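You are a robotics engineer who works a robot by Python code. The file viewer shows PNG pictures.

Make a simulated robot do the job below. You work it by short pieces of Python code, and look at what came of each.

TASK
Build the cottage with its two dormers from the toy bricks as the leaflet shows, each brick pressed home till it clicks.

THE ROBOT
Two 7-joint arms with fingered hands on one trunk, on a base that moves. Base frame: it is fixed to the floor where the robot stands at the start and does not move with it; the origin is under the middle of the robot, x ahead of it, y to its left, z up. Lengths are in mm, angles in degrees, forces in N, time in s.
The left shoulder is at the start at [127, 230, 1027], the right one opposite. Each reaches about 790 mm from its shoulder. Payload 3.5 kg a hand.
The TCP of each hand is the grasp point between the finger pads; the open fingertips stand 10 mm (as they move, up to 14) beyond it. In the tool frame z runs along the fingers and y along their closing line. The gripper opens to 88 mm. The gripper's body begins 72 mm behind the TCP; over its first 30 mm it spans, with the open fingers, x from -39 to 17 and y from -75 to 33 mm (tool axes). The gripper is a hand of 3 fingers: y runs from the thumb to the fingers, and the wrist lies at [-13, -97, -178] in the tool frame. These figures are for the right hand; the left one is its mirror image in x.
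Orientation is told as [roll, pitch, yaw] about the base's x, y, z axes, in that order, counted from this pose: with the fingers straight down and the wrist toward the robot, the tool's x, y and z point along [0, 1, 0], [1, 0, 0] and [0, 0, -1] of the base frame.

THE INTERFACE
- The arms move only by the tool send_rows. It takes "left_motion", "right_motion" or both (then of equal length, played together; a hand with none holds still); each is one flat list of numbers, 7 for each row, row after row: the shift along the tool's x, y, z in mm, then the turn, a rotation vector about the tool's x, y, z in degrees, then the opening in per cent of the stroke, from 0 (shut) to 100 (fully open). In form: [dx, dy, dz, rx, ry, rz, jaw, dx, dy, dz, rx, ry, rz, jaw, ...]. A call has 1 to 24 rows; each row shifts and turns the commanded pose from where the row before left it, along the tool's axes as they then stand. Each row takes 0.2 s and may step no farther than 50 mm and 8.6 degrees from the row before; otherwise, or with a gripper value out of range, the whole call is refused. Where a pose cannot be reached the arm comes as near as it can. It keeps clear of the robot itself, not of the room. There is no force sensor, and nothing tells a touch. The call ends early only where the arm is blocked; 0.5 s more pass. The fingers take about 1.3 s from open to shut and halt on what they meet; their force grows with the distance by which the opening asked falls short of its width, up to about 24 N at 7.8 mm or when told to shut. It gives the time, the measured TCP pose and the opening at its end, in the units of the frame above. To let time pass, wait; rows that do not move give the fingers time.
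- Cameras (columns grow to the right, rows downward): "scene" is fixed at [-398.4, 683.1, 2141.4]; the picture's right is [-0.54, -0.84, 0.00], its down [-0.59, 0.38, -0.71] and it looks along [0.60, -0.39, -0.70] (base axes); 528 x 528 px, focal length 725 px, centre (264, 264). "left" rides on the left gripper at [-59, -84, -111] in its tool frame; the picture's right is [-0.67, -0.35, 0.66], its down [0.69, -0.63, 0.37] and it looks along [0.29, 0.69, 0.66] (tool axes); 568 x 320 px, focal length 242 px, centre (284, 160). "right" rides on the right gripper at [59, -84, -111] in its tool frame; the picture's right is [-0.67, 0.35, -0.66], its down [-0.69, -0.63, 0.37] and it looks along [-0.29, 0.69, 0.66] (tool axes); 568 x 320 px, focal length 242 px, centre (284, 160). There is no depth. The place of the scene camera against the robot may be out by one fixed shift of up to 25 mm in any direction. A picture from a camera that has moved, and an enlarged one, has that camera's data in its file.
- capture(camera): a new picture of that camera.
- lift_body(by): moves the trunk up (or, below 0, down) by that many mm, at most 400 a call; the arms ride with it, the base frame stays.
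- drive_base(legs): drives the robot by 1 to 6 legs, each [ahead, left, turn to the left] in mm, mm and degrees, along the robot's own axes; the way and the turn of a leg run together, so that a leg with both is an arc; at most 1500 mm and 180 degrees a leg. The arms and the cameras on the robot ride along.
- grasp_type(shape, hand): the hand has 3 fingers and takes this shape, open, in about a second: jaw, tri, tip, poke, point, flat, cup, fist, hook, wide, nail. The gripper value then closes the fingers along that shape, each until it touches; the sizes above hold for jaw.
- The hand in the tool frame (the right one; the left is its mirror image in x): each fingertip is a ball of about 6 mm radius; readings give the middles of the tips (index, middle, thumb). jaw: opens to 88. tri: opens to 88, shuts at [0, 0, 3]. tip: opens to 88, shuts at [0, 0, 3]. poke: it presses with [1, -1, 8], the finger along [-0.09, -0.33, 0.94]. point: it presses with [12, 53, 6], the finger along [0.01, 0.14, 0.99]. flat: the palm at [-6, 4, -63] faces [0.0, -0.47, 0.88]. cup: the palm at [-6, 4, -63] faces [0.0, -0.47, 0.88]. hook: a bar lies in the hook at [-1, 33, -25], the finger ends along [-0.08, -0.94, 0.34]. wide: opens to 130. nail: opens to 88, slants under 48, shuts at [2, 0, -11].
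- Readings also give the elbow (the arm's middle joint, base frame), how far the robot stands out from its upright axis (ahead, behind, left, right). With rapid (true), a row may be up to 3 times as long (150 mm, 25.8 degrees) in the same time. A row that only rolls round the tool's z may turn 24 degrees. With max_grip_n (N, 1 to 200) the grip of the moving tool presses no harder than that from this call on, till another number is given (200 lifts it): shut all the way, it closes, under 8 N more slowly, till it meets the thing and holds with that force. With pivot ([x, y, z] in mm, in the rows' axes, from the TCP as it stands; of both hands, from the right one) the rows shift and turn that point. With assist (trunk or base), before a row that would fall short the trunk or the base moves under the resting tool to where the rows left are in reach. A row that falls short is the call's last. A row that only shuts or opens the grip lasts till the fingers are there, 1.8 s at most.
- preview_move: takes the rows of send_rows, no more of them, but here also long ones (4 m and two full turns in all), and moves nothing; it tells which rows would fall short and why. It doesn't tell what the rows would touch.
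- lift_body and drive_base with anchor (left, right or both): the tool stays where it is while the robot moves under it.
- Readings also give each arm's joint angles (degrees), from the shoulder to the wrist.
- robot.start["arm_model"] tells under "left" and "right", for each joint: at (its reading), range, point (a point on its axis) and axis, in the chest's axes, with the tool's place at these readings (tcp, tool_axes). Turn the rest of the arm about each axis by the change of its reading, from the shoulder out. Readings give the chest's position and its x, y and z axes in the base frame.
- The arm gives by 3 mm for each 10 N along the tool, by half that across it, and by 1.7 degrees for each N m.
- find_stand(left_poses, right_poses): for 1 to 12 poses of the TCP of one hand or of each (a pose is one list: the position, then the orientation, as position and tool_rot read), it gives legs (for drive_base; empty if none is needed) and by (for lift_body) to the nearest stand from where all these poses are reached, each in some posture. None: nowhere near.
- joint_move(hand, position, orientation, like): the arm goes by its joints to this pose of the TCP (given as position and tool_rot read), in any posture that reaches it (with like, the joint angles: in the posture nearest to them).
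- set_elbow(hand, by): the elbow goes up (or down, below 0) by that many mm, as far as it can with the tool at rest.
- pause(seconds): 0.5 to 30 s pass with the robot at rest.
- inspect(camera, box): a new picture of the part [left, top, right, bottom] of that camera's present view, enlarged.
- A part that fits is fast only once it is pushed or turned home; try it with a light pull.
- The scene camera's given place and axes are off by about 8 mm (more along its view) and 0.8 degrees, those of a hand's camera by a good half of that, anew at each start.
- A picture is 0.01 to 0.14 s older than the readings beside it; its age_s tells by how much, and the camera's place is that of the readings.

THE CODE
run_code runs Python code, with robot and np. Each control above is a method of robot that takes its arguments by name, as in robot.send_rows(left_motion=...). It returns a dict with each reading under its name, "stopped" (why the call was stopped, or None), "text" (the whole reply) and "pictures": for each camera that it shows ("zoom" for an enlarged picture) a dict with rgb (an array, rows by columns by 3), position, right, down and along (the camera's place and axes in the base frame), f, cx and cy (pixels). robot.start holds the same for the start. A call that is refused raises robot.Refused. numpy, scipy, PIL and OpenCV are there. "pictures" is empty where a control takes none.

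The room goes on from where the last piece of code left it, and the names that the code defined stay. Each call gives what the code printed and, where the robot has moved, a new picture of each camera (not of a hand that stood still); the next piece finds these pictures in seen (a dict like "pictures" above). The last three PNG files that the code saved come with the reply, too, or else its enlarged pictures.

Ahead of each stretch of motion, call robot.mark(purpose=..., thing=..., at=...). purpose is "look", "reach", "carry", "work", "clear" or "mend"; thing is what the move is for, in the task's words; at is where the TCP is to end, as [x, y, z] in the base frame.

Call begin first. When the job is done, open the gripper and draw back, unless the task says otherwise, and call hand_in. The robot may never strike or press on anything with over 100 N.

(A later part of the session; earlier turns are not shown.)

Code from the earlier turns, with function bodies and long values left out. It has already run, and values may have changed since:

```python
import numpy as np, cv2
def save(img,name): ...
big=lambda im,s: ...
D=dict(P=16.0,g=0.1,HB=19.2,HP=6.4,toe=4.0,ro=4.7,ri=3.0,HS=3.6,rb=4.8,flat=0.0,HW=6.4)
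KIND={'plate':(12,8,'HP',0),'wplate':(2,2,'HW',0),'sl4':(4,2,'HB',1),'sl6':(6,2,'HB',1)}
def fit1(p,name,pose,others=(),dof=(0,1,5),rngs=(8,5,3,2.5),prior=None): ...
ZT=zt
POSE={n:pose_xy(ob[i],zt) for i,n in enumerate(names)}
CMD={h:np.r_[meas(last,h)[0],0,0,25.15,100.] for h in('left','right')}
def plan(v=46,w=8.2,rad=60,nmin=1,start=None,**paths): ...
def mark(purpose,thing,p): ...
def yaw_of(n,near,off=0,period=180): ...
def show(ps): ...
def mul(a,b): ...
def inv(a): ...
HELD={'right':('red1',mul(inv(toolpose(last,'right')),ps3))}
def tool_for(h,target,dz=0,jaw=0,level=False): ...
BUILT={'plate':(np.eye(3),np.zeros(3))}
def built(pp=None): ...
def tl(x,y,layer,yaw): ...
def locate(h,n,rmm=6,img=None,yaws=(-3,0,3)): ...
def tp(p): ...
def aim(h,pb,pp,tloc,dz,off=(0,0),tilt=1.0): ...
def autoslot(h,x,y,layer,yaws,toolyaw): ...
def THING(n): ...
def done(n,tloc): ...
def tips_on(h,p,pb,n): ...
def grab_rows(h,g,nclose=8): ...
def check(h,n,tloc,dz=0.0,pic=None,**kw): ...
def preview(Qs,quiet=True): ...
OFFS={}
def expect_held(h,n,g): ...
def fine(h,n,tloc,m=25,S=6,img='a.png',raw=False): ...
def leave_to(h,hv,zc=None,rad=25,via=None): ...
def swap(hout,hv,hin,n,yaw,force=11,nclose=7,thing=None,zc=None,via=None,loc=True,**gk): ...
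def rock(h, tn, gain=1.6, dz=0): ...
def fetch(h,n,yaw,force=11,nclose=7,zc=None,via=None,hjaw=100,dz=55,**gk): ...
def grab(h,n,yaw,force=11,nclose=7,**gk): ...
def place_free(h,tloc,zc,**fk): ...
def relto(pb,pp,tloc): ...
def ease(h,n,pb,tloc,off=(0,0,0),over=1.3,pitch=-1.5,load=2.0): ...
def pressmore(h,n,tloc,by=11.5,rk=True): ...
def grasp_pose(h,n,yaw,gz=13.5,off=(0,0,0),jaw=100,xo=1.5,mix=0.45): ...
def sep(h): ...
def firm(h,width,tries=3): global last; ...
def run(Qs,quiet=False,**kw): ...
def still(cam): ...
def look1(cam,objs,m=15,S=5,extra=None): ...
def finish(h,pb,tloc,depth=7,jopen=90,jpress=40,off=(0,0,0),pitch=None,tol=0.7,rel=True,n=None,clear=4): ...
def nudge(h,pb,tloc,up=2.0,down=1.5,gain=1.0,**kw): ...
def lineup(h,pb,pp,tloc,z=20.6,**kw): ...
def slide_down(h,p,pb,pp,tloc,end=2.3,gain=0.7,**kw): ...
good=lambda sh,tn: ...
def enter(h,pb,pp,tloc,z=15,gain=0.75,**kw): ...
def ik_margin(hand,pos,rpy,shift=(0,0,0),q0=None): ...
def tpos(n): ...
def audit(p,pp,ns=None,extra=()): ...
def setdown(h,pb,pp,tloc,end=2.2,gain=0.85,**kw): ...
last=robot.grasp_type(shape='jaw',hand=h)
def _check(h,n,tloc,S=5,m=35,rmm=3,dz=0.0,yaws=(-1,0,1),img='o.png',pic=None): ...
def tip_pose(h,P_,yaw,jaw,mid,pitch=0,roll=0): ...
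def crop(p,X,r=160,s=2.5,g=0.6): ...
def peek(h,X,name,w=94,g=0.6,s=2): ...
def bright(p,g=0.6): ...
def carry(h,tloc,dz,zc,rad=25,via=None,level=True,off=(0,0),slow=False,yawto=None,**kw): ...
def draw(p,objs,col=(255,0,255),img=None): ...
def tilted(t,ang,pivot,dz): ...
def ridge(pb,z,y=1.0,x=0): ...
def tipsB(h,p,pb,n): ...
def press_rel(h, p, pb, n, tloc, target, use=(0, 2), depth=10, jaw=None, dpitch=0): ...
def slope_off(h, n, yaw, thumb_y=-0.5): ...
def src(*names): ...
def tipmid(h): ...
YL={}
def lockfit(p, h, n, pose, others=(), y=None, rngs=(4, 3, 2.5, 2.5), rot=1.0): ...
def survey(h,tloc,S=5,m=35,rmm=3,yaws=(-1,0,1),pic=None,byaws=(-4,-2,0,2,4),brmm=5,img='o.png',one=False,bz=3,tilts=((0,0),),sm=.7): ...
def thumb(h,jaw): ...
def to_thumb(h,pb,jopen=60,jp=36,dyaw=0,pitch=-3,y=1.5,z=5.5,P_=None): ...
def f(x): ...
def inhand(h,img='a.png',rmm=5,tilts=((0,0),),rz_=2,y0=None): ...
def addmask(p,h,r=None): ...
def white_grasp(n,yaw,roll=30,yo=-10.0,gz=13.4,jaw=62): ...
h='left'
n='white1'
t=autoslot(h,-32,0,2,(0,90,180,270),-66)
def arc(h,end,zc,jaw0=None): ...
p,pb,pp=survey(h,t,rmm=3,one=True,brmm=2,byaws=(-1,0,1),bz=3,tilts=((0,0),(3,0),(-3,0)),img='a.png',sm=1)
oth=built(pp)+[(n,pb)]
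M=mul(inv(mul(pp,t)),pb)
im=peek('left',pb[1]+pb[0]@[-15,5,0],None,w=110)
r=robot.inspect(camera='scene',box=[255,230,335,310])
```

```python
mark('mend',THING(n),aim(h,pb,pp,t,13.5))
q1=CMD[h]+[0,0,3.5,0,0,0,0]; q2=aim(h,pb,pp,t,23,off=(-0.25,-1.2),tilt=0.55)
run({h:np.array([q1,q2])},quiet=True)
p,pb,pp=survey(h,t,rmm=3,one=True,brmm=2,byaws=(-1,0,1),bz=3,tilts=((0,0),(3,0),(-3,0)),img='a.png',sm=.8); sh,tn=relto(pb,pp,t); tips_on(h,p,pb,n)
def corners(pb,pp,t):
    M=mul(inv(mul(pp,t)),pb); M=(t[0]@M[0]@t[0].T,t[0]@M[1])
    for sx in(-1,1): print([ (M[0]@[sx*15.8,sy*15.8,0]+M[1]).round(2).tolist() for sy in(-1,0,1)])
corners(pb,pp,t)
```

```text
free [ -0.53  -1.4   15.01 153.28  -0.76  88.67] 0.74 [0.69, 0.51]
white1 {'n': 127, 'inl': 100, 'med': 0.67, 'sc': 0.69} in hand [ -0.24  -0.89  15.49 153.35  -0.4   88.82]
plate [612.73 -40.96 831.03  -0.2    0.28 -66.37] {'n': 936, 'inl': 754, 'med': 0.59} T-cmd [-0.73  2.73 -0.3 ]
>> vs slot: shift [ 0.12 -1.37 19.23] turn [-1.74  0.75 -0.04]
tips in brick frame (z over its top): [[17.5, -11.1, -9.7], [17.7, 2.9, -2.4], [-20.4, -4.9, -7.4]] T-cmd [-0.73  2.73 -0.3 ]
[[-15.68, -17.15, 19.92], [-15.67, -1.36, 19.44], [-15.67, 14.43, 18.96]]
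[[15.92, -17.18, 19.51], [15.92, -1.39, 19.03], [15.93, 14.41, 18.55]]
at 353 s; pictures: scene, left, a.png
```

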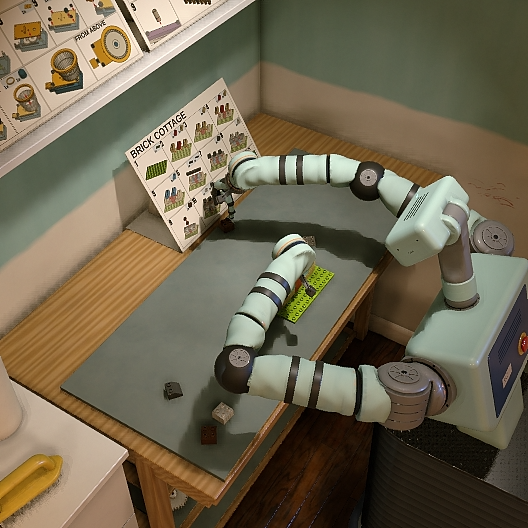

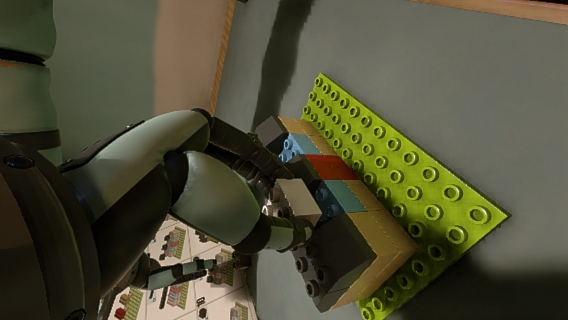

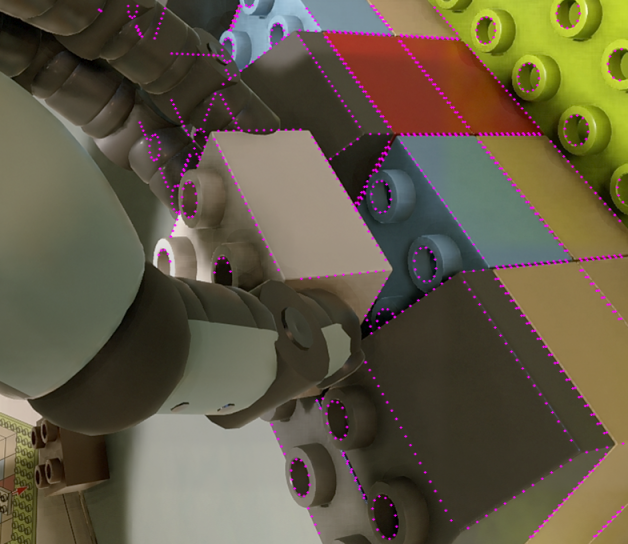

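```python
mark('carry',THING(n),CMD[h]-[0,0,6,0,0,0,0])
run({h:np.array([aim(h,pb,pp,t,z,off=(0.05,-1.2),tilt=0.2) for z in(17.2,15,13.4)])},quiet=True)
p,pb,pp=survey(h,t,rmm=3,one=True,brmm=2,byaws=(-1,0,1),bz=3,tilts=((0,0),(3,0),(-3,0)),img='a.png',sm=.8); sh,tn=relto(pb,pp,t); tips_on(h,p,pb,n); corners(pb,pp,t)
```

```text
Traceback (most recent call last):
  File "code135", line 4, in survey
    p=pic or addmask(look1(h,[(n,pb),(n,tg)],m=24) if one else look(h,[(n,pb),(n,tg)],S=S,m=m),h); T=tp(p); pb=mul(T,inh)
                     ~~~~~^^^^^^^^^^^^^^^^^^^^^^^^
  File "code82", line 6, in look1
    return look(cam,objs,S=5,m=m+8,extra=extra) if still(cam) else _lk1(cam,objs,m=m,S=S,extra=extra)
           ~~~~^^^^^^^^^^^^^^^^^^^^^^^^^^^^^^^^
  File "code61", line 5, in look
    p=_look(cam,*a,**k)
  File "code18", line 11, in look
    X=np.vstack([corners(n,ps) for n,ps in objs]+([extra] if extra is not None else []))
                 ~~~~~~~^^^^^^
TypeError: corners() missing 1 required positional argument: 't'
at 354 s; pictures: scene, left
```

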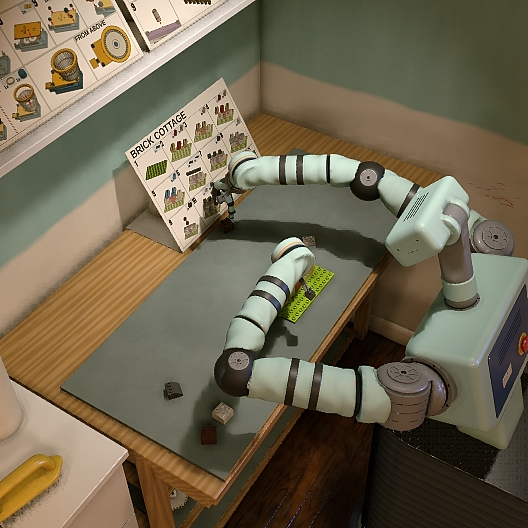

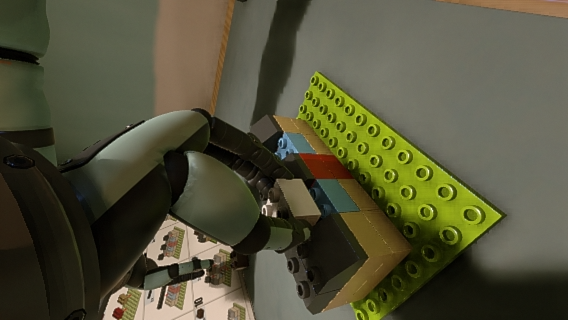

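```python
edges_=corners
def corners(n,ps):
    nx,ny,hk,sl=KIND[n]
    return np.array([[sx*nx*8,sy*ny*8,z] for sx in(-1,1) for sy in(-1,1) for z in(0,D[hk]+D['HS'])])@ps[0].T+ps[1]
p,pb,pp=survey(h,t,rmm=3,one=True,brmm=2,byaws=(-1,0,1),bz=3,tilts=((0,0),(3,0),(-3,0)),img='a.png',sm=.8); sh,tn=relto(pb,pp,t); tips_on(h,p,pb,n); edges_(pb,pp,t)
```

```text
free [ -0.04  -1.33  14.92 153.61  -1.12  89.91] 0.72 [0.72, 0.72]
white1 {'n': 129, 'inl': 103, 'med': 0.66, 'sc': 0.72} in hand [ -0.04  -1.33  14.92 153.61  -1.12  89.91]
plate [611.75 -39.82 832.55  -0.11   0.35 -66.3 ] {'n': 811, 'inl': 622, 'med': 0.59} T-cmd [-1.61  4.33  0.58]
>> vs slot: shift [-0.74 -0.86 13.3 ] turn [-1.35  1.28 -0.81]
tips in brick frame (z over its top): [[17.9, -10.8, -9.9], [17.8, 3.2, -2.6], [-21.0, -4.2, -6.7]] T-cmd [-1.61  4.33  0.58]
[[-16.75, -16.43, 14.02], [-16.53, -0.63, 13.65], [-16.32, 15.16, 13.27]]
[[14.84, -16.88, 13.32], [15.06, -1.09, 12.94], [15.27, 14.71, 12.57]]
at 354 s; pictures: a.png
```

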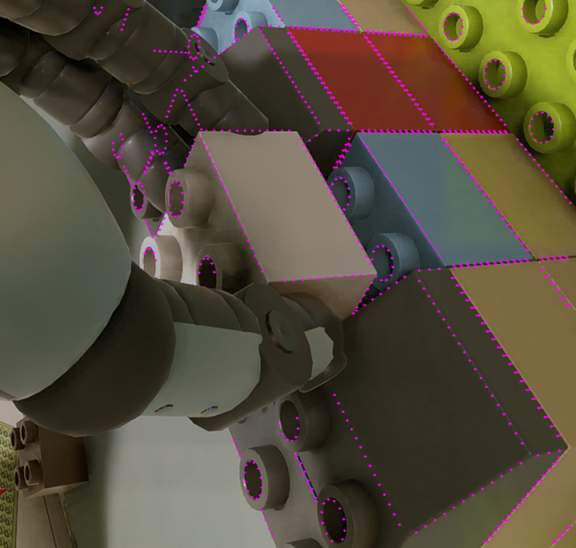

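```python
def let_in(h,t,jopen=46,jp=36,yaw=None,pitch=-6,z=6.5,up=12,dzb=3.5,xy=(0,0)):
    n=HELD.pop(h)[0]; YL.pop(h,None); o1=CMD[h].copy(); o1[6]=jopen
    P_=mul(POSE['plate'],(t[0],t[1]+[xy[0],xy[1],0]))[1]+[0,0,dzb+D['HB']+6+z]
    e=tip_pose(h,P_,yaw,jp,thumb(h,jp),pitch=pitch)
    u=o1.copy(); u[2]+=up; u[3:6]+=(e[3:6]-u[3:6])*0.25
    m=(u+e)/2; m[2]=max(u[2],e[2])+3; m[6]=jopen
    Q=plan(**{h:[u,m,e]},start={h:o1},v=16,rad=6,nmin=5)[h]
    mark('work',THING(n),e-[0,0,16,0,0,0,0]); run({h:np.vstack([o1,Q,e])},quiet=True); print(Q.round(1))
let_in('left',t,yaw=show(POSE['plate'])[5]-14)
p,pb,sh,tn=check(h,n,t,dz=3,img='a.png'); tips_on(h,p,pb,n)
```

```text
[[594.4 -18.6 910.5  21.6  -0.3 -69.5  46. ]
 [596.8 -22.6 917.2  14.6  -2.1 -73.   46. ]
 [600.8 -29.4 917.9   7.7  -4.  -76.5  43.6]
 [603.7 -34.5 916.3   2.4  -5.4 -79.1  38.6]
 [605.1 -36.9 915.3   0.   -6.  -80.3  36. ]]
plate [612.19 -39.49 832.77   0.08   0.15 -66.31] {'n': 1201, 'inl': 1009, 'med': 0.46}
>> white1 {'n': 188, 'inl': 175, 'med': 0.36, 'sc': [0.84, 0.84, 0.84, 0.84]} vs slot: shift [ 0.29 -1.83  4.04] turn [ 0.33  0.11 -1.09]
tips in brick frame (z over its top): [[41.7, -12.7, 13.2], [45.3, 1.9, 14.3], [1.6, 2.8, 9.4]] T-cmd [-1.14  4.19 -0.89]
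at 357 s; pictures: scene, left, a.png
```

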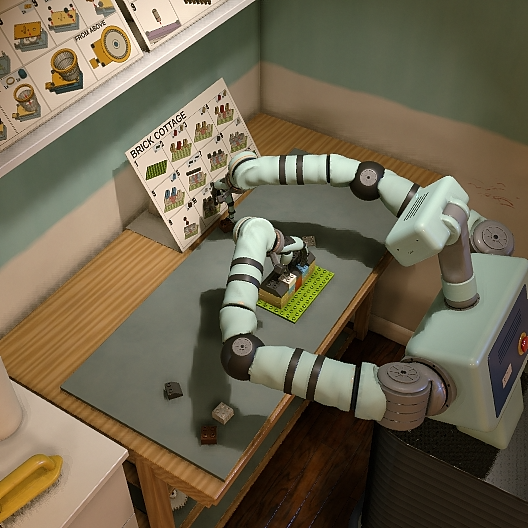

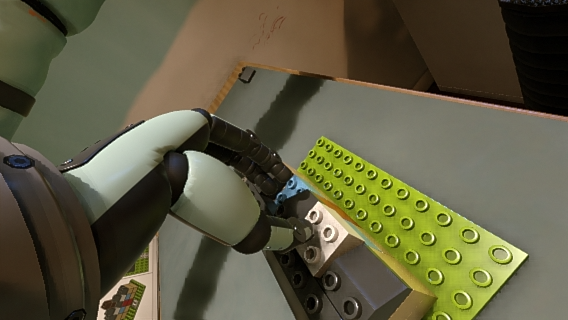

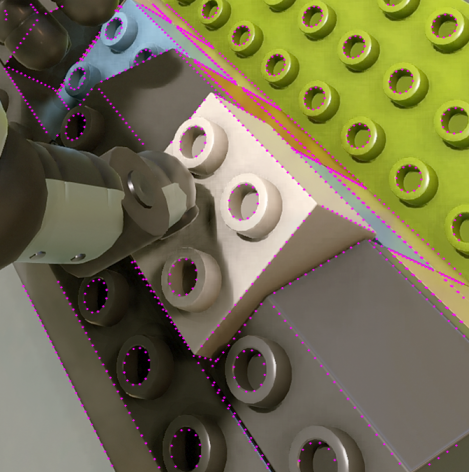

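```python
def thumb_moves(h,p,pb,n,pts,use=(2,)):
    tb=tipsB(h,p,pb,n)[list(use)].mean(0)
    run({h:np.array([CMD[h]+np.r_[pb[0]@(np.array(q,float)-tb),0,0,0,0] for q in pts])},quiet=True)
mark('work',THING(n),CMD[h]-[0,0,4,0,0,0,0])
thumb_moves(h,p,pb,n,[(0.2,1.0,6.0),(-0.2,3.7,5.0)])
p,pb,sh,tn=check(h,n,t,dz=3,img='a.png'); tips_on(h,p,pb,n)
```

```text
plate [612.02 -40.44 832.6   -0.     0.13 -66.35] {'n': 1177, 'inl': 987, 'med': 0.45}
>> white1 {'n': 184, 'inl': 173, 'med': 0.35, 'sc': [0.84, 0.84, 0.84, 0.84]} vs slot: shift [ 0.25 -1.67  4.08] turn [ 0.3   0.09 -1.08]
tips in brick frame (z over its top): [[40.5, -11.5, 10.3], [43.4, 2.4, 10.8], [-1.7, 1.3, 6.6]] T-cmd [-1.5   3.36  0.09]
at 358 s; pictures: scene, left, a.png
```

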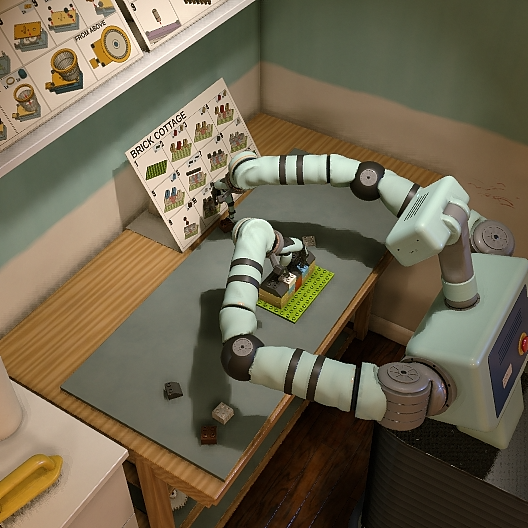

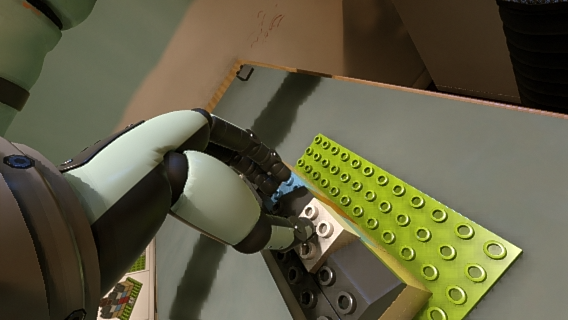

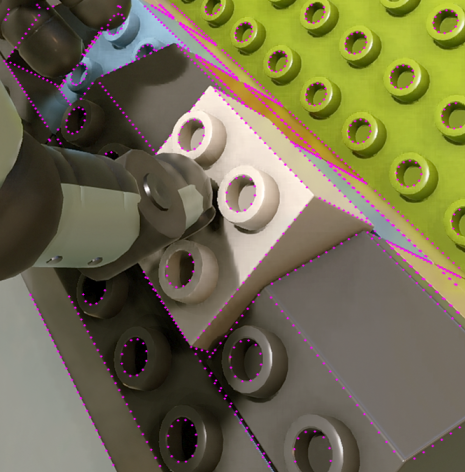

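```python
thumb_moves(h,p,pb,n,[(-1.0,2.8,6.8),(-0.7,4.0,6.6)])
p,pb,sh,tn=check(h,n,t,dz=3,img='a.png'); tips_on(h,p,pb,n)
```

```text
plate [611.23 -39.51 831.71   0.03   0.24 -66.4 ] {'n': 1239, 'inl': 1051, 'med': 0.49}
>> white1 {'n': 187, 'inl': 178, 'med': 0.32, 'sc': [0.86, 0.86, 0.86, 0.86]} vs slot: shift [ 0.16 -0.    3.36] turn [-0.63  0.35 -0.02]
tips in brick frame (z over its top): [[41.4, -11.8, 10.5], [44.5, 2.1, 11.2], [-1.3, 3.5, 7.1]] T-cmd [-2.36  3.93 -1.35]
at 358 s; pictures: scene, a.png
```

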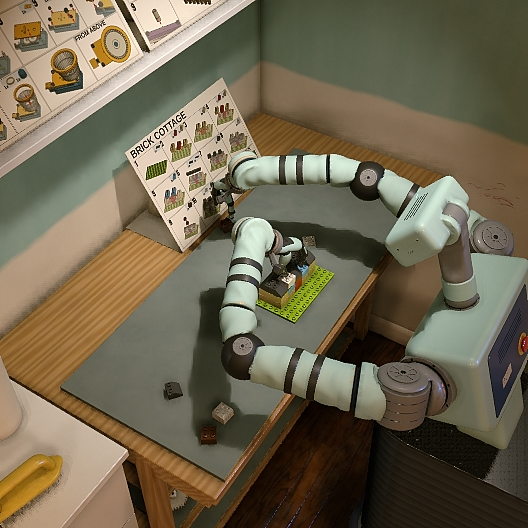

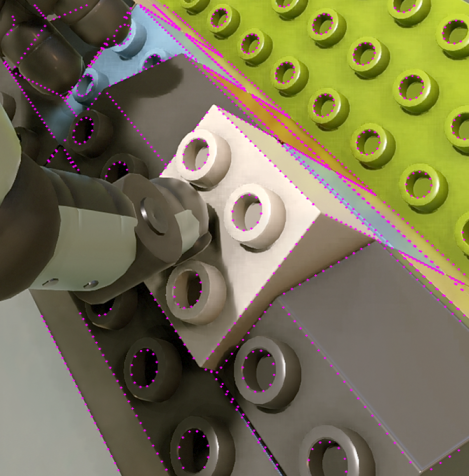

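```python
mark('work',THING(n),CMD[h]-[0,0,12,0,0,0,0])
thumb_moves(h,p,pb,n,[(-0.3,1.8,6.6),(0,1.2,2.0),(0,1.0,-2),(0,1.0,-5.6)])
p,pb,sh,tn=check(h,n,t,dz=0.5,img='a.png'); tips_on(h,p,pb,n)
X=mul(POSE['plate'],tl(-40,-16,2,0))[1]; peek('left',X,'b.png')
```

```text
plate [612.53 -41.36 833.7    0.05   0.2  -66.33] {'n': 1190, 'inl': 1003, 'med': 0.5}
>> white1 {'n': 180, 'inl': 170, 'med': 0.43, 'sc': [0.84, 0.84, 0.84, 0.83]} vs slot: shift [ 0.36 -0.02 -0.34] turn [ 0.14  0.1  -0.02]
tips in brick frame (z over its top): [[41.5, -13.8, 10.2], [44.6, 0.0, 10.8], [-0.4, 3.9, 6.6]] T-cmd [-1.33  3.18  9.55]
at 360 s; pictures: scene, left, a.png, b.png
```

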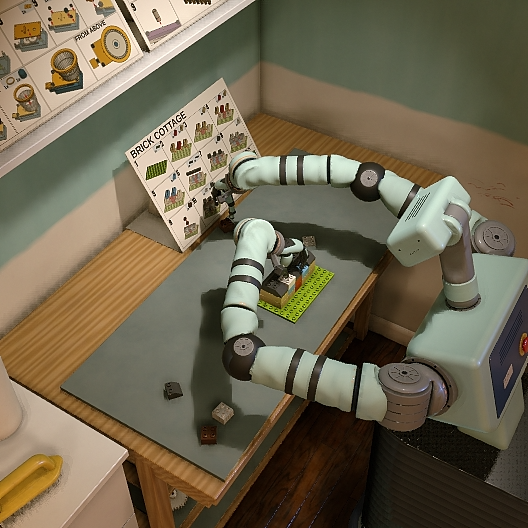

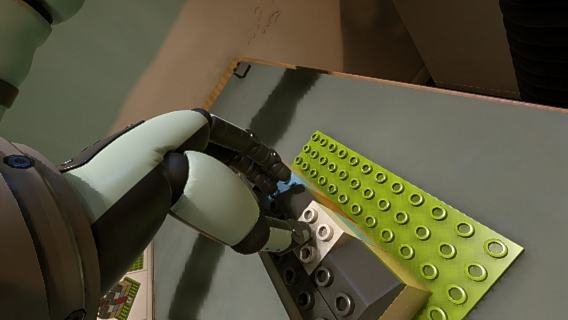

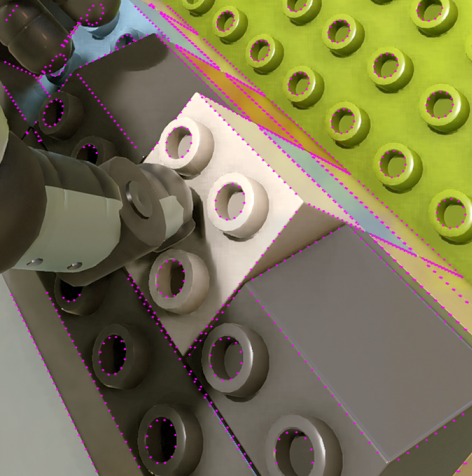

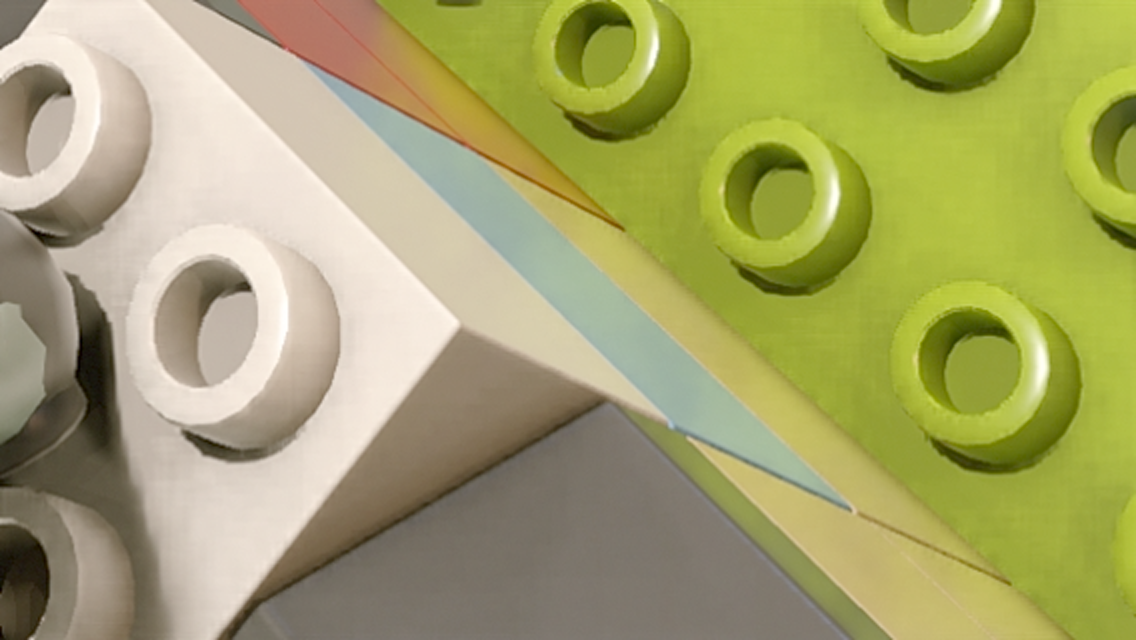

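```python
done('white1',t)
print(last['trunk travel left (down, up)'],last['left_joint angles'],last['chest position'])
n='white2'
for yw,rl in((19.1,30),(19.1,22),(19.1,15),(19.1,0),(-70.9,30)):
    g=white_grasp(n,yw,roll=rl,gz=14.3); hv=g.copy(); hv[2]+=55
    Q=leave_to('left',hv,zc=ZT+110); print(yw,rl,ik_margin('left',g[:3],g[3:6])[:3]); r=preview({'left':np.vstack([Q,g])})
```

```text
[-99.0, 356.0] [101.5, 41.6, -59.6, 87.3, 138.9, -81.7, -17.1] [181.9, -186.0, 1010.1]
19.1 30 (np.float64(0.17846263346981858), np.float64(0.9976723835895882), 4)
17 rows: every row is in reach
19.1 22 (np.float64(0.14347639152517752), np.float64(2.6192097328165573), 4)
17 rows: every row is in reach
19.1 15 (np.float64(0.10409552794440338), np.float64(4.553107769284935), 4)
17 rows: every row is in reach
19.1 0 (np.float64(0.06030455570066559), np.float64(9.146949861585824), 4)
17 rows: every row is in reach
-70.9 30 (np.float64(0.0030619101885594776), np.float64(24.771767727417384), 4)
12 rows: every row is in reach
at 360 s; pictures: scene
```

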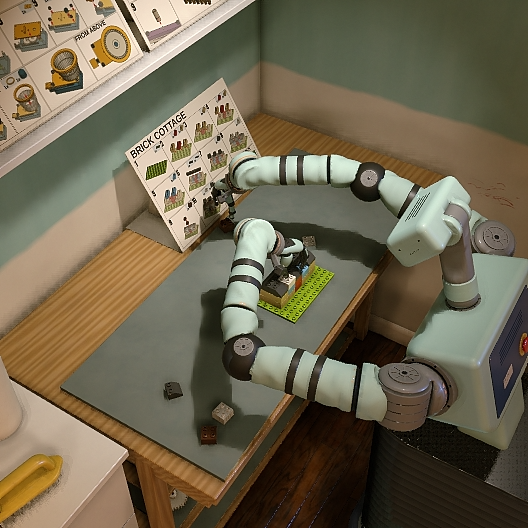

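```python
OFFS['left']=np.array([1.8,-3,0.5])
g=white_grasp(n,19.1,roll=22,gz=14.3,yo=-8.3); hv=g.copy(); hv[2]+=48
Q=leave_to('left',hv,zc=ZT+112); print(Q[::3].round(0))
mark('reach',THING(n),g); run({'left':Q}); locate('left',n,img='a.png')
```

```text
[[606. -37. 920.   0.  -3. -80.  44.]
 [566.  24. 941.   5.   0. -59.  55.]
 [522.  91. 937.  10.   0. -36.  57.]
 [478. 158. 933.  15.   0. -13.  59.]
 [434. 225. 930.  20.   0.  10.  61.]
 [395. 284. 895.  22.   0.  19.  62.]]
left t=363.4 pos[394.5 288.  896. ] rot[21.9  0.2 19. ] d[-0.32  4.4   0.74] [-0.1  0.2 -0.1] w=53.9 tips[[-5.2, 33.0, 2.8], [9.6, 32.0, 3.2], [-0.3, -34.1, 3.1]] elbow(uv)[198. 270.] 1101.0
white2 was [390.53 294.13 832.68   0.     0.   -70.92] seen [390.19 292.97 831.58   0.     0.   -70.74] {'n': 240, 'inl': 223, 'med': 0.43}
at 363 s; pictures: scene, left, a.png
```

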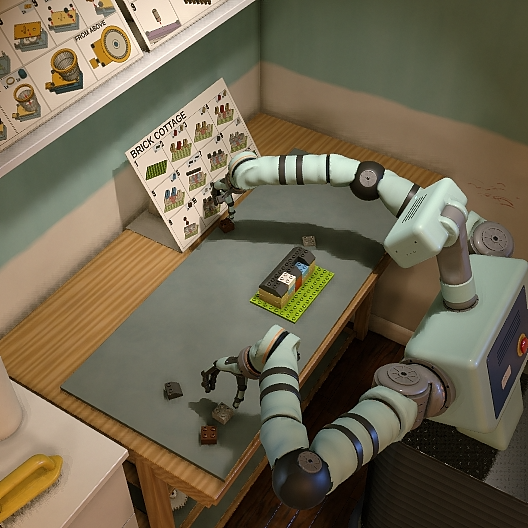

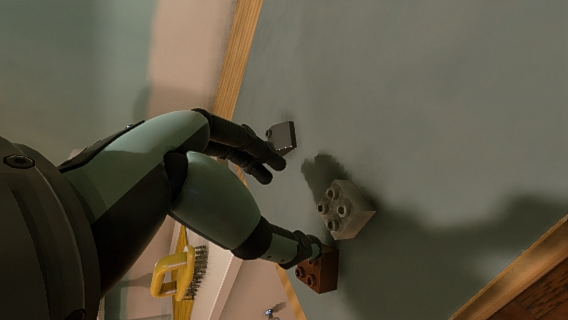

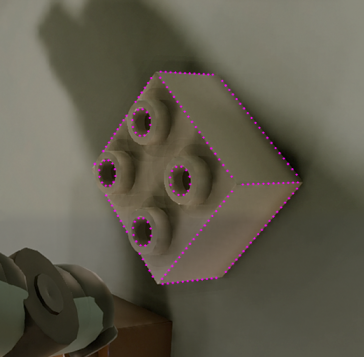

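```python
yw=yaw_of(n,19.1,period=90); g=white_grasp(n,yw,roll=22,gz=14.8,yo=-8.8); print(g,OFFS['left']); expect_held('left',n,g)
mark('reach',THING(n),g); run({'left':grab_rows('left',g,5)},max_grip_n=11); p,ps=inhand('left',img='a.png')
```

```text
[395.25 281.77 847.37  22.     0.    19.26  62.  ] [ 2.57 -4.33  0.89]
left t=366.7 pos[395.7 284.9 848.1] rot[22.   0.3 19.5] d[0.45 3.13 0.73] [0.   0.3  0.24] w=24.7 tips[[-4.8, 16.7, 4.5], [9.1, 17.7, 2.9], [0.6, -21.2, 2.5]] elbow(uv)[213. 269.] 1086.5
free [  1.68  -0.61  16.93 178.62  22.5  178.97] {'n': 118, 'inl': 98, 'med': 0.45, 'sc': [0.67, 0.67, 0.66, 0.66]}
white2 [388.9  292.48 831.66  -1.38  -0.6  -69.64] {'n': 117, 'inl': 97, 'med': 0.43, 'sc': 0.66} in hand [  1.64  -0.65  16.89 178.61  22.57 179.  ]
tips in brick frame (z over its top): [[11.0, 17.0, -9.4], [-1.2, 18.1, -2.6], [6.2, -20.9, -6.2]] T-cmd [-3.04  3.57 -0.67]
at 367 s; pictures: scene, left, a.png
```

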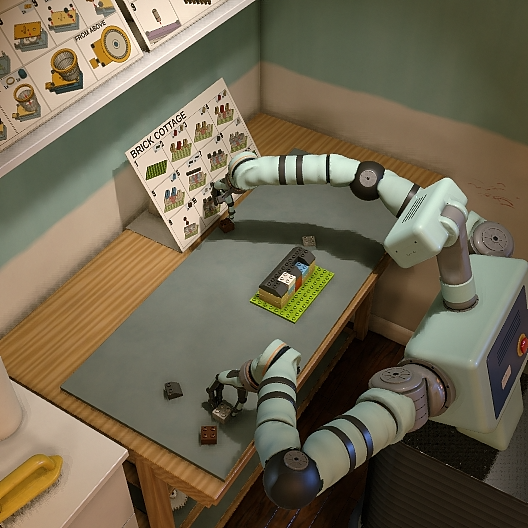

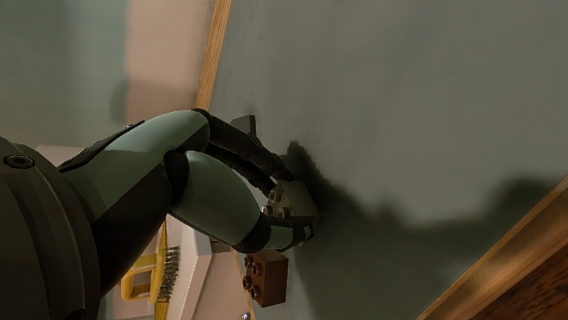

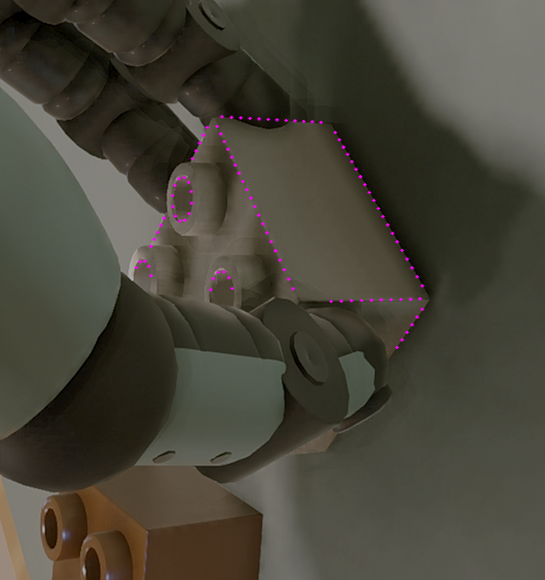

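```python
t=autoslot(h,32,0,2,(0,90,180,270),-66); print(show(t), tool_for(h,mul(POSE['plate'],t),dz=27))
p,pb,pp=carry(h,t,25,ZT+103,level=False,yawto=-66,off=(0.5,-1),img='a.png',sm=1,slow=True); edges_(pb,pp,t)
```

```text
[ 32.     0.    44.84   0.     0.   -90.  ] [618.18 -74.33 920.39  22.64  -0.81 -67.26   0.  ]
18 rows: every row is in reach
left t=370.7 pos[618.1 -76.7 917.4] rot[ 22.4  -1.1 -67.3] d[-0.33  0.28  0.21] [-0.19 -0.1  -0.04] w=24.6 tips[[-4.8, 16.7, 4.5], [9.7, 18.2, 3.7], [0.6, -21.2, 2.5]] elbow(uv)[447.  41.] 1000.5
free [  1.69  -0.85  16.85 178.41  22.87 179.3 ] 0.73 [0.71, 0.7]
white2 {'n': 119, 'inl': 92, 'med': 0.54, 'sc': 0.71} in hand [  1.77  -0.53  17.05 178.88  22.93 179.7 ]
plate [613.07 -40.1  831.38  -0.18   0.23 -66.35] {'n': 836, 'inl': 696, 'med': 0.64} T-cmd [-0.12  3.52 -1.85]
>> vs slot: shift [ 0.26 -0.67 24.16] turn [-0.34 -0.28 -0.59]
[[-15.71, -16.3, 24.17], [-15.54, -0.5, 24.08], [-15.38, 15.29, 23.99]]
[[15.89, -16.63, 24.33], [16.06, -0.83, 24.24], [16.22, 14.97, 24.15]]
at 371 s; pictures: scene, left, a.png
```

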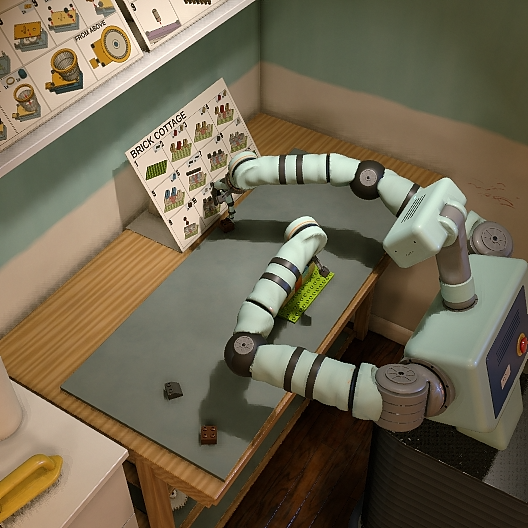

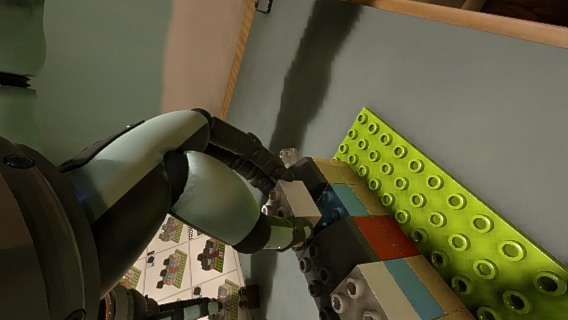

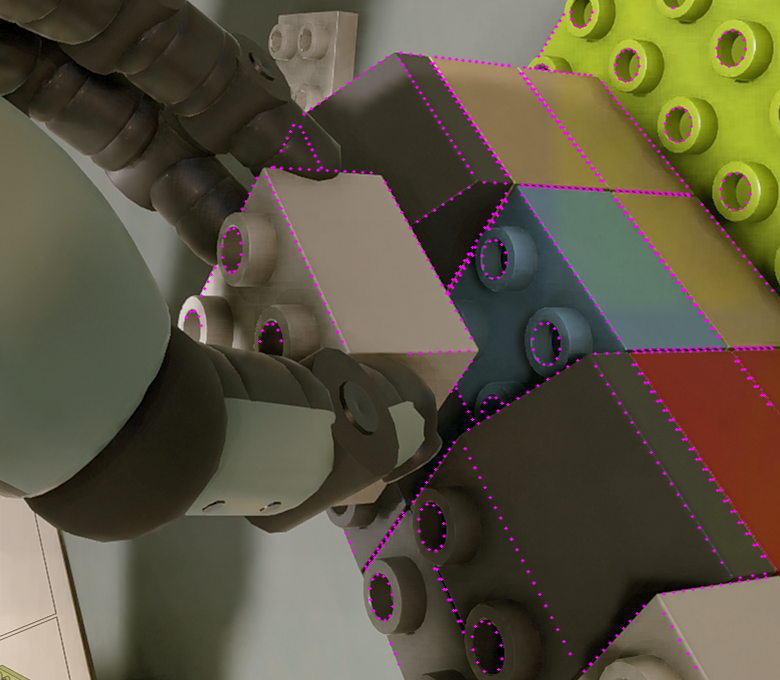

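```python
mark('carry',THING(n),aim(h,pb,pp,t,13.5))
run({h:np.array([aim(h,pb,pp,t,z,off=(o,-1.0),tilt=0.0) for z,o in((22,-0.1),(19.8,-0.2))])},quiet=True)
p,pb,pp=survey(h,t,rmm=3,one=True,brmm=2,byaws=(-1,0,1),bz=2,img='a.png',sm=.7); sh,tn=relto(pb,pp,t); edges_(pb,pp,t)
```

```text
free [  1.67  -1.18  16.64 177.98  22.69 178.94] 0.72 [0.72, 0.71]
white2 {'n': 124, 'inl': 100, 'med': 0.5, 'sc': 0.72} in hand [  1.73  -1.03  16.78 178.09  22.72 179.03]
plate [612.99 -40.79 832.28  -0.35   0.28 -66.32] {'n': 813, 'inl': 668, 'med': 0.63} T-cmd [-0.68  3.27 -0.55]
>> vs slot: shift [-1.41 -1.51 20.49] turn [0.4  0.46 0.49]
[[-17.07, -17.44, 20.5], [-17.21, -1.64, 20.61], [-17.34, 14.16, 20.72]]
[[14.52, -17.17, 20.25], [14.39, -1.37, 20.36], [14.26, 14.43, 20.47]]
at 371 s; pictures: scene, left, a.png
```

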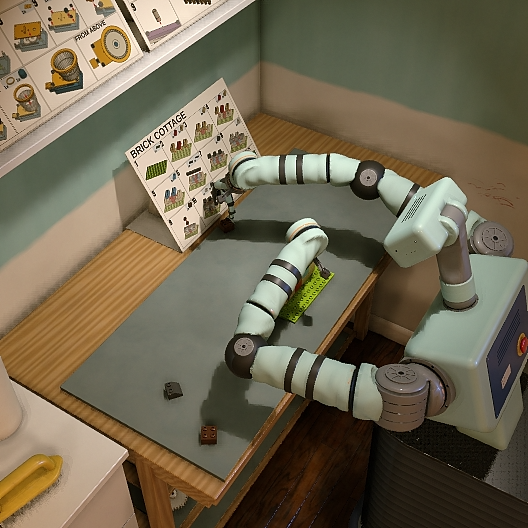

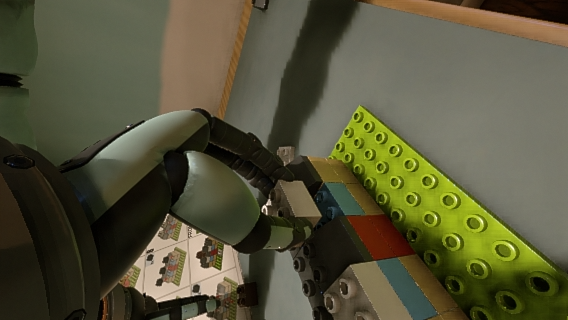

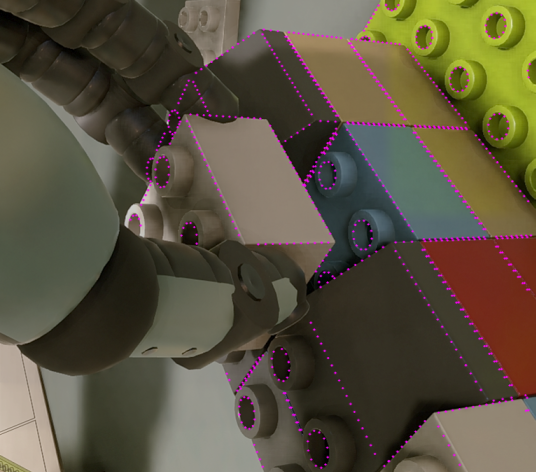

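```python
run({h:np.array([aim(h,pb,pp,t,19.9,off=(-0.3,-1.0),tilt=0.0)])},quiet=True)
p,pb,pp=survey(h,t,rmm=3,one=True,brmm=2,byaws=(-1,0,1),bz=2,img='a.png',sm=.7); sh,tn=relto(pb,pp,t); edges_(pb,pp,t)
```

```text
free [  1.64  -1.18  16.65 178.    22.76 178.92] 0.73 [0.73, 0.73]
white2 {'n': 124, 'inl': 99, 'med': 0.47, 'sc': 0.73} in hand [  1.71  -1.03  16.79 178.13  22.77 179.03]
plate [612.46 -40.94 831.54  -0.42   0.26 -66.31] {'n': 795, 'inl': 647, 'med': 0.67} T-cmd [-0.79  3.56 -1.17]
>> vs slot: shift [-0.52 -0.59 19.97] turn [0.23 0.43 0.04]
[[-16.31, -16.4, 20.03], [-16.32, -0.6, 20.09], [-16.33, 15.2, 20.15]]
[[15.29, -16.38, 19.79], [15.28, -0.58, 19.85], [15.27, 15.22, 19.91]]
at 372 s; pictures: scene, a.png
```

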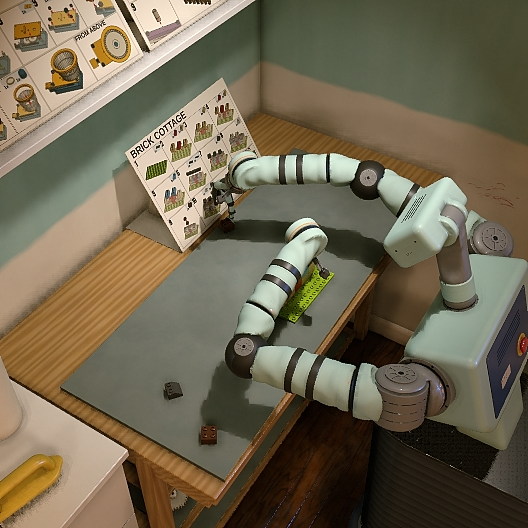

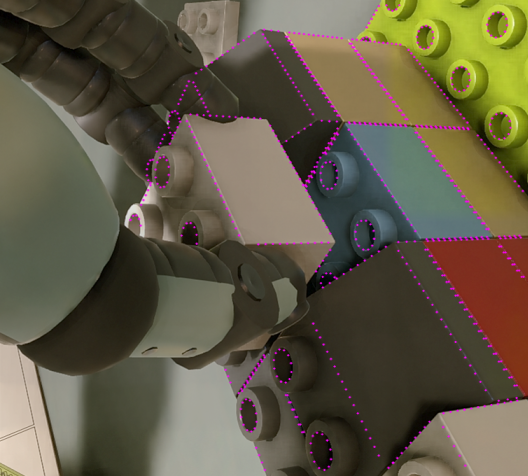

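```python
run({h:np.array([aim(h,pb,pp,t,z,off=(o,-0.8),tilt=0.0) for z,o in((18.6,-0.05),(16.3,0.05))])},quiet=True)
p,pb,pp=survey(h,t,rmm=3,one=True,brmm=2,byaws=(-1,0,1),bz=3,tilts=((0,0),(0,3),(0,-3)),img='a.png',sm=.7); sh,tn=relto(pb,pp,t); edges_(pb,pp,t)
```

```text
free [  2.99  -1.09  16.02 179.05  18.45 178.92] 0.75 [0.74, 0.39]
white2 {'n': 113, 'inl': 95, 'med': 0.19, 'sc': 0.74} in hand [  2.83  -1.42  15.69 178.9   18.42 178.75]
plate [611.52 -40.71 831.72  -0.3    0.25 -66.26] {'n': 785, 'inl': 640, 'med': 0.69} T-cmd [-2.55  3.01  1.03]
>> vs slot: shift [ 0.05 -1.13 19.79] turn [ 4.67 -0.53  0.38]
[[-15.63, -16.98, 18.35], [-15.74, -1.23, 19.63], [-15.86, 14.52, 20.92]]
[[15.97, -16.78, 18.65], [15.85, -1.03, 19.94], [15.74, 14.72, 21.22]]
at 373 s; pictures: scene, a.png
```

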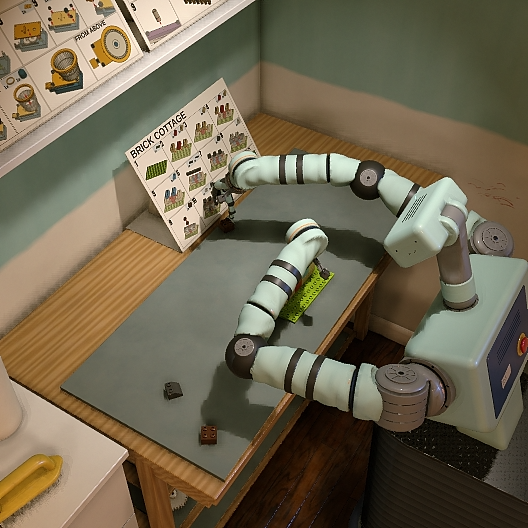

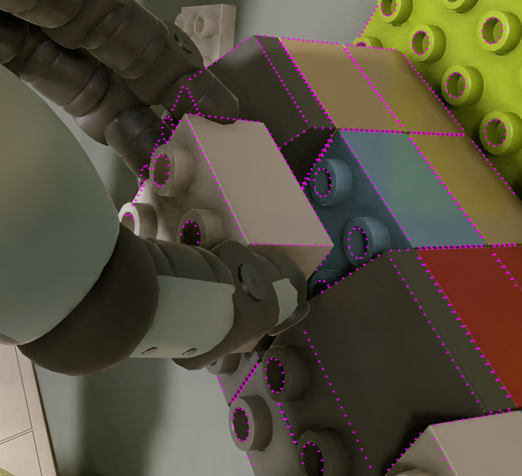

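```python
ex,ey=pp[0][:,0],pp[0][:,1]
q=CMD[h].copy(); q[:3]+=-0.8*ex+[0,0,1.0]
run({h:np.array([q])},quiet=True)
p,pb,pp=survey(h,t,rmm=3,one=True,brmm=2,byaws=(-1,0,1),bz=3,tilts=((0,0),(0,3),(0,-3)),img='a.png',sm=.7); sh,tn=relto(pb,pp,t); edges_(pb,pp,t)
```

```text
free [  3.05  -0.95  16.21 179.35  18.48 179.1 ] 0.75 [0.73, 0.73]
white2 {'n': 113, 'inl': 96, 'med': 0.19, 'sc': 0.73} in hand [  2.83  -1.41  15.73 179.1   18.4  178.86]
plate [612.77 -40.58 833.65  -0.33   0.44 -66.24] {'n': 821, 'inl': 656, 'med': 0.63} T-cmd [-0.88  2.47  1.59]
>> vs slot: shift [-0.18 -1.03 19.48] turn [ 4.7  -0.82  0.12]
[[-15.93, -16.8, 17.96], [-15.97, -1.05, 19.25], [-16.02, 14.69, 20.55]]
[[15.67, -16.75, 18.41], [15.62, -1.0, 19.71], [15.58, 14.74, 21.0]]
at 373 s; pictures: scene, a.png
```

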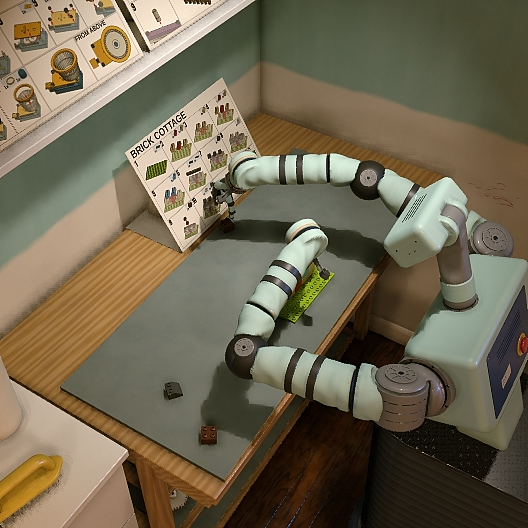

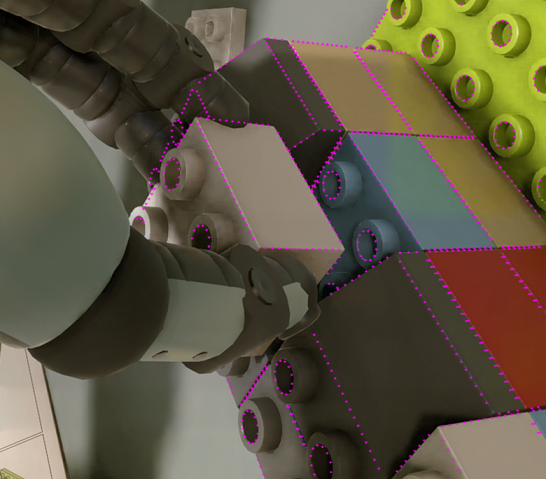

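```python
q=CMD[h].copy(); q[:3]+=-1.0*ex+[0,0,0.6]
run({h:np.array([q])},quiet=True)
p,pb,pp=survey(h,t,rmm=3,one=True,brmm=2,byaws=(-1,0,1),bz=3,tilts=((0,0),(0,3),(0,-3)),img='a.png',sm=.7); sh,tn=relto(pb,pp,t); edges_(pb,pp,t)
```

```text
free [  1.68  -1.36  16.38 178.62  22.24 178.85] 0.75 [0.75, 0.79]
white2 {'n': 134, 'inl': 113, 'med': 0.25, 'sc': 0.79} in hand [  1.85  -1.42  16.17 178.94  20.71 179.01]
plate [611.57 -40.38 831.45  -0.28   0.25 -66.21] {'n': 756, 'inl': 599, 'med': 0.69} T-cmd [-1.88  3.59 -1.34]
>> vs slot: shift [-1.75 -1.18 18.44] turn [ 2.29 -0.4   0.01]
[[-17.54, -16.97, 17.7], [-17.55, -1.18, 18.33], [-17.55, 14.61, 18.96]]
[[14.06, -16.97, 17.92], [14.05, -1.18, 18.55], [14.05, 14.61, 19.18]]
at 374 s; pictures: scene, a.png
```

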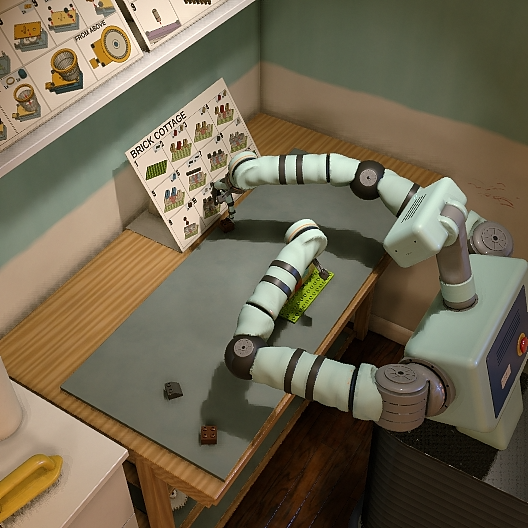

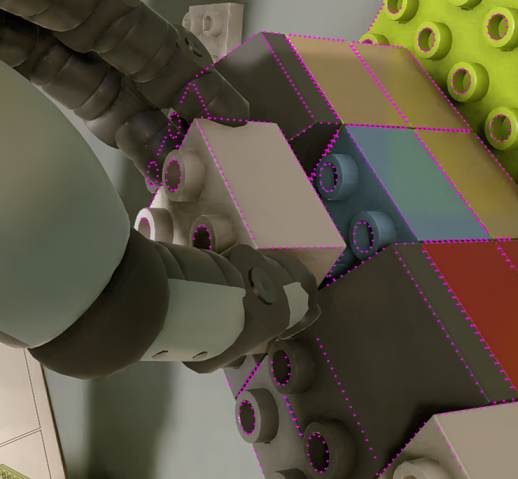

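```python
run({h:np.array([aim(h,pb,pp,t,z,off=(o,y_),tilt=0.5) for z,o,y_ in((16.6,-1.5,-1.2),(14.8,-1.2,-1.0),(13.3,-1.1,-0.8))])},quiet=True)
p,pb,pp=survey(h,t,rmm=3,one=True,brmm=2,byaws=(-1,0,1),bz=3,tilts=((0,0),(0,3),(0,-3)),img='a.png',sm=.8); sh,tn=relto(pb,pp,t); edges_(pb,pp,t)
```

```text
free [  2.23  -1.26  16.75 178.2   21.1  178.61] 0.76 [0.76, 0.76]
white2 {'n': 122, 'inl': 103, 'med': 0.36, 'sc': 0.76} in hand [  2.16  -1.42  16.58 178.12  21.05 178.53]
plate [612.35 -41.29 832.69  -0.32   0.28 -66.3 ] {'n': 793, 'inl': 630, 'med': 0.65} T-cmd [-1.42  1.94  0.59]
>> vs slot: shift [-0.59 -1.01 13.71] turn [0.53 0.53 0.46]
[[-16.27, -16.94, 13.71], [-16.39, -1.14, 13.86], [-16.52, 14.66, 14.01]]
[[15.33, -16.68, 13.42], [15.2, -0.89, 13.57], [15.08, 14.91, 13.71]]
at 374 s; pictures: scene, left, a.png
```

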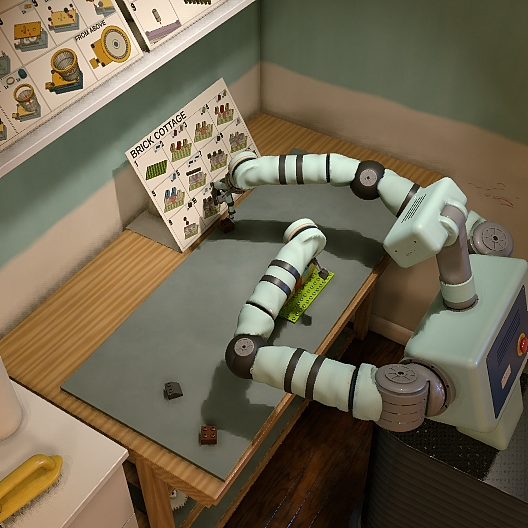

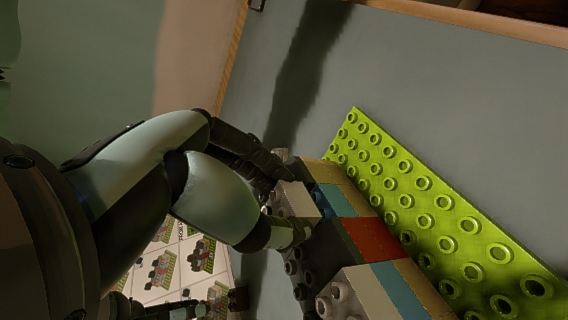

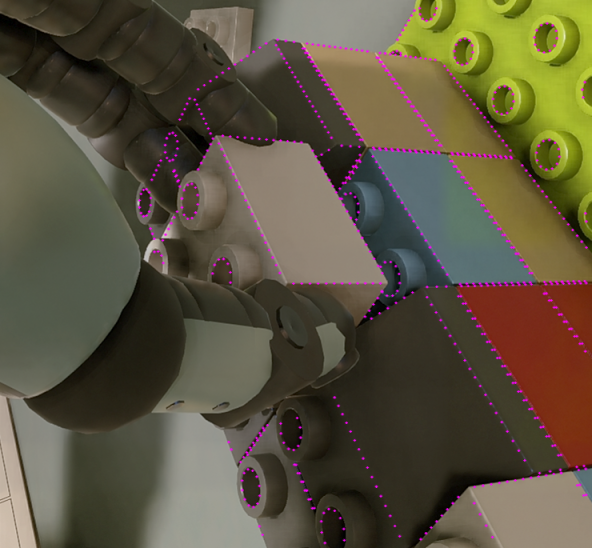

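```python
q=CMD[h].copy(); q[:3]+=0.9*ey+[0,0,-0.5]; run({h:np.array([q])},quiet=True)
let_in('left',t,yaw=show(POSE['plate'])[5]-14,z=8.5,xy=(-0.8,-1.0))
p,pb,sh,tn=check(h,n,t,dz=3,img='a.png'); tips_on(h,p,pb,n)
```

```text
[[619.8 -76.5 911.3  18.5  -1.5 -69.   46. ]
 [622.1 -80.4 918.2  12.5  -3.  -72.6  46. ]
 [625.9 -86.9 919.3   6.6  -4.4 -76.3  43.6]
 [628.8 -91.8 917.9   2.1  -5.5 -79.   38.6]
 [630.1 -94.1 917.1   0.   -6.  -80.3  36. ]]
plate [613.77 -40.07 831.99  -0.12   0.25 -66.24] {'n': 946, 'inl': 776, 'med': 0.54}
>> white2 {'n': 185, 'inl': 179, 'med': 0.34, 'sc': [0.83, 0.83, 0.83, 0.83]} vs slot: shift [ 0.19 -0.12  4.26] turn [ 5.51  0.72 -0.14]
tips in brick frame (z over its top): [[11.9, 40.2, 16.6], [-1.8, 43.6, 15.5], [-4.1, -1.3, 11.4]] T-cmd [ 0.26  4.16 -1.73]
at 378 s; pictures: scene, left, a.png
```

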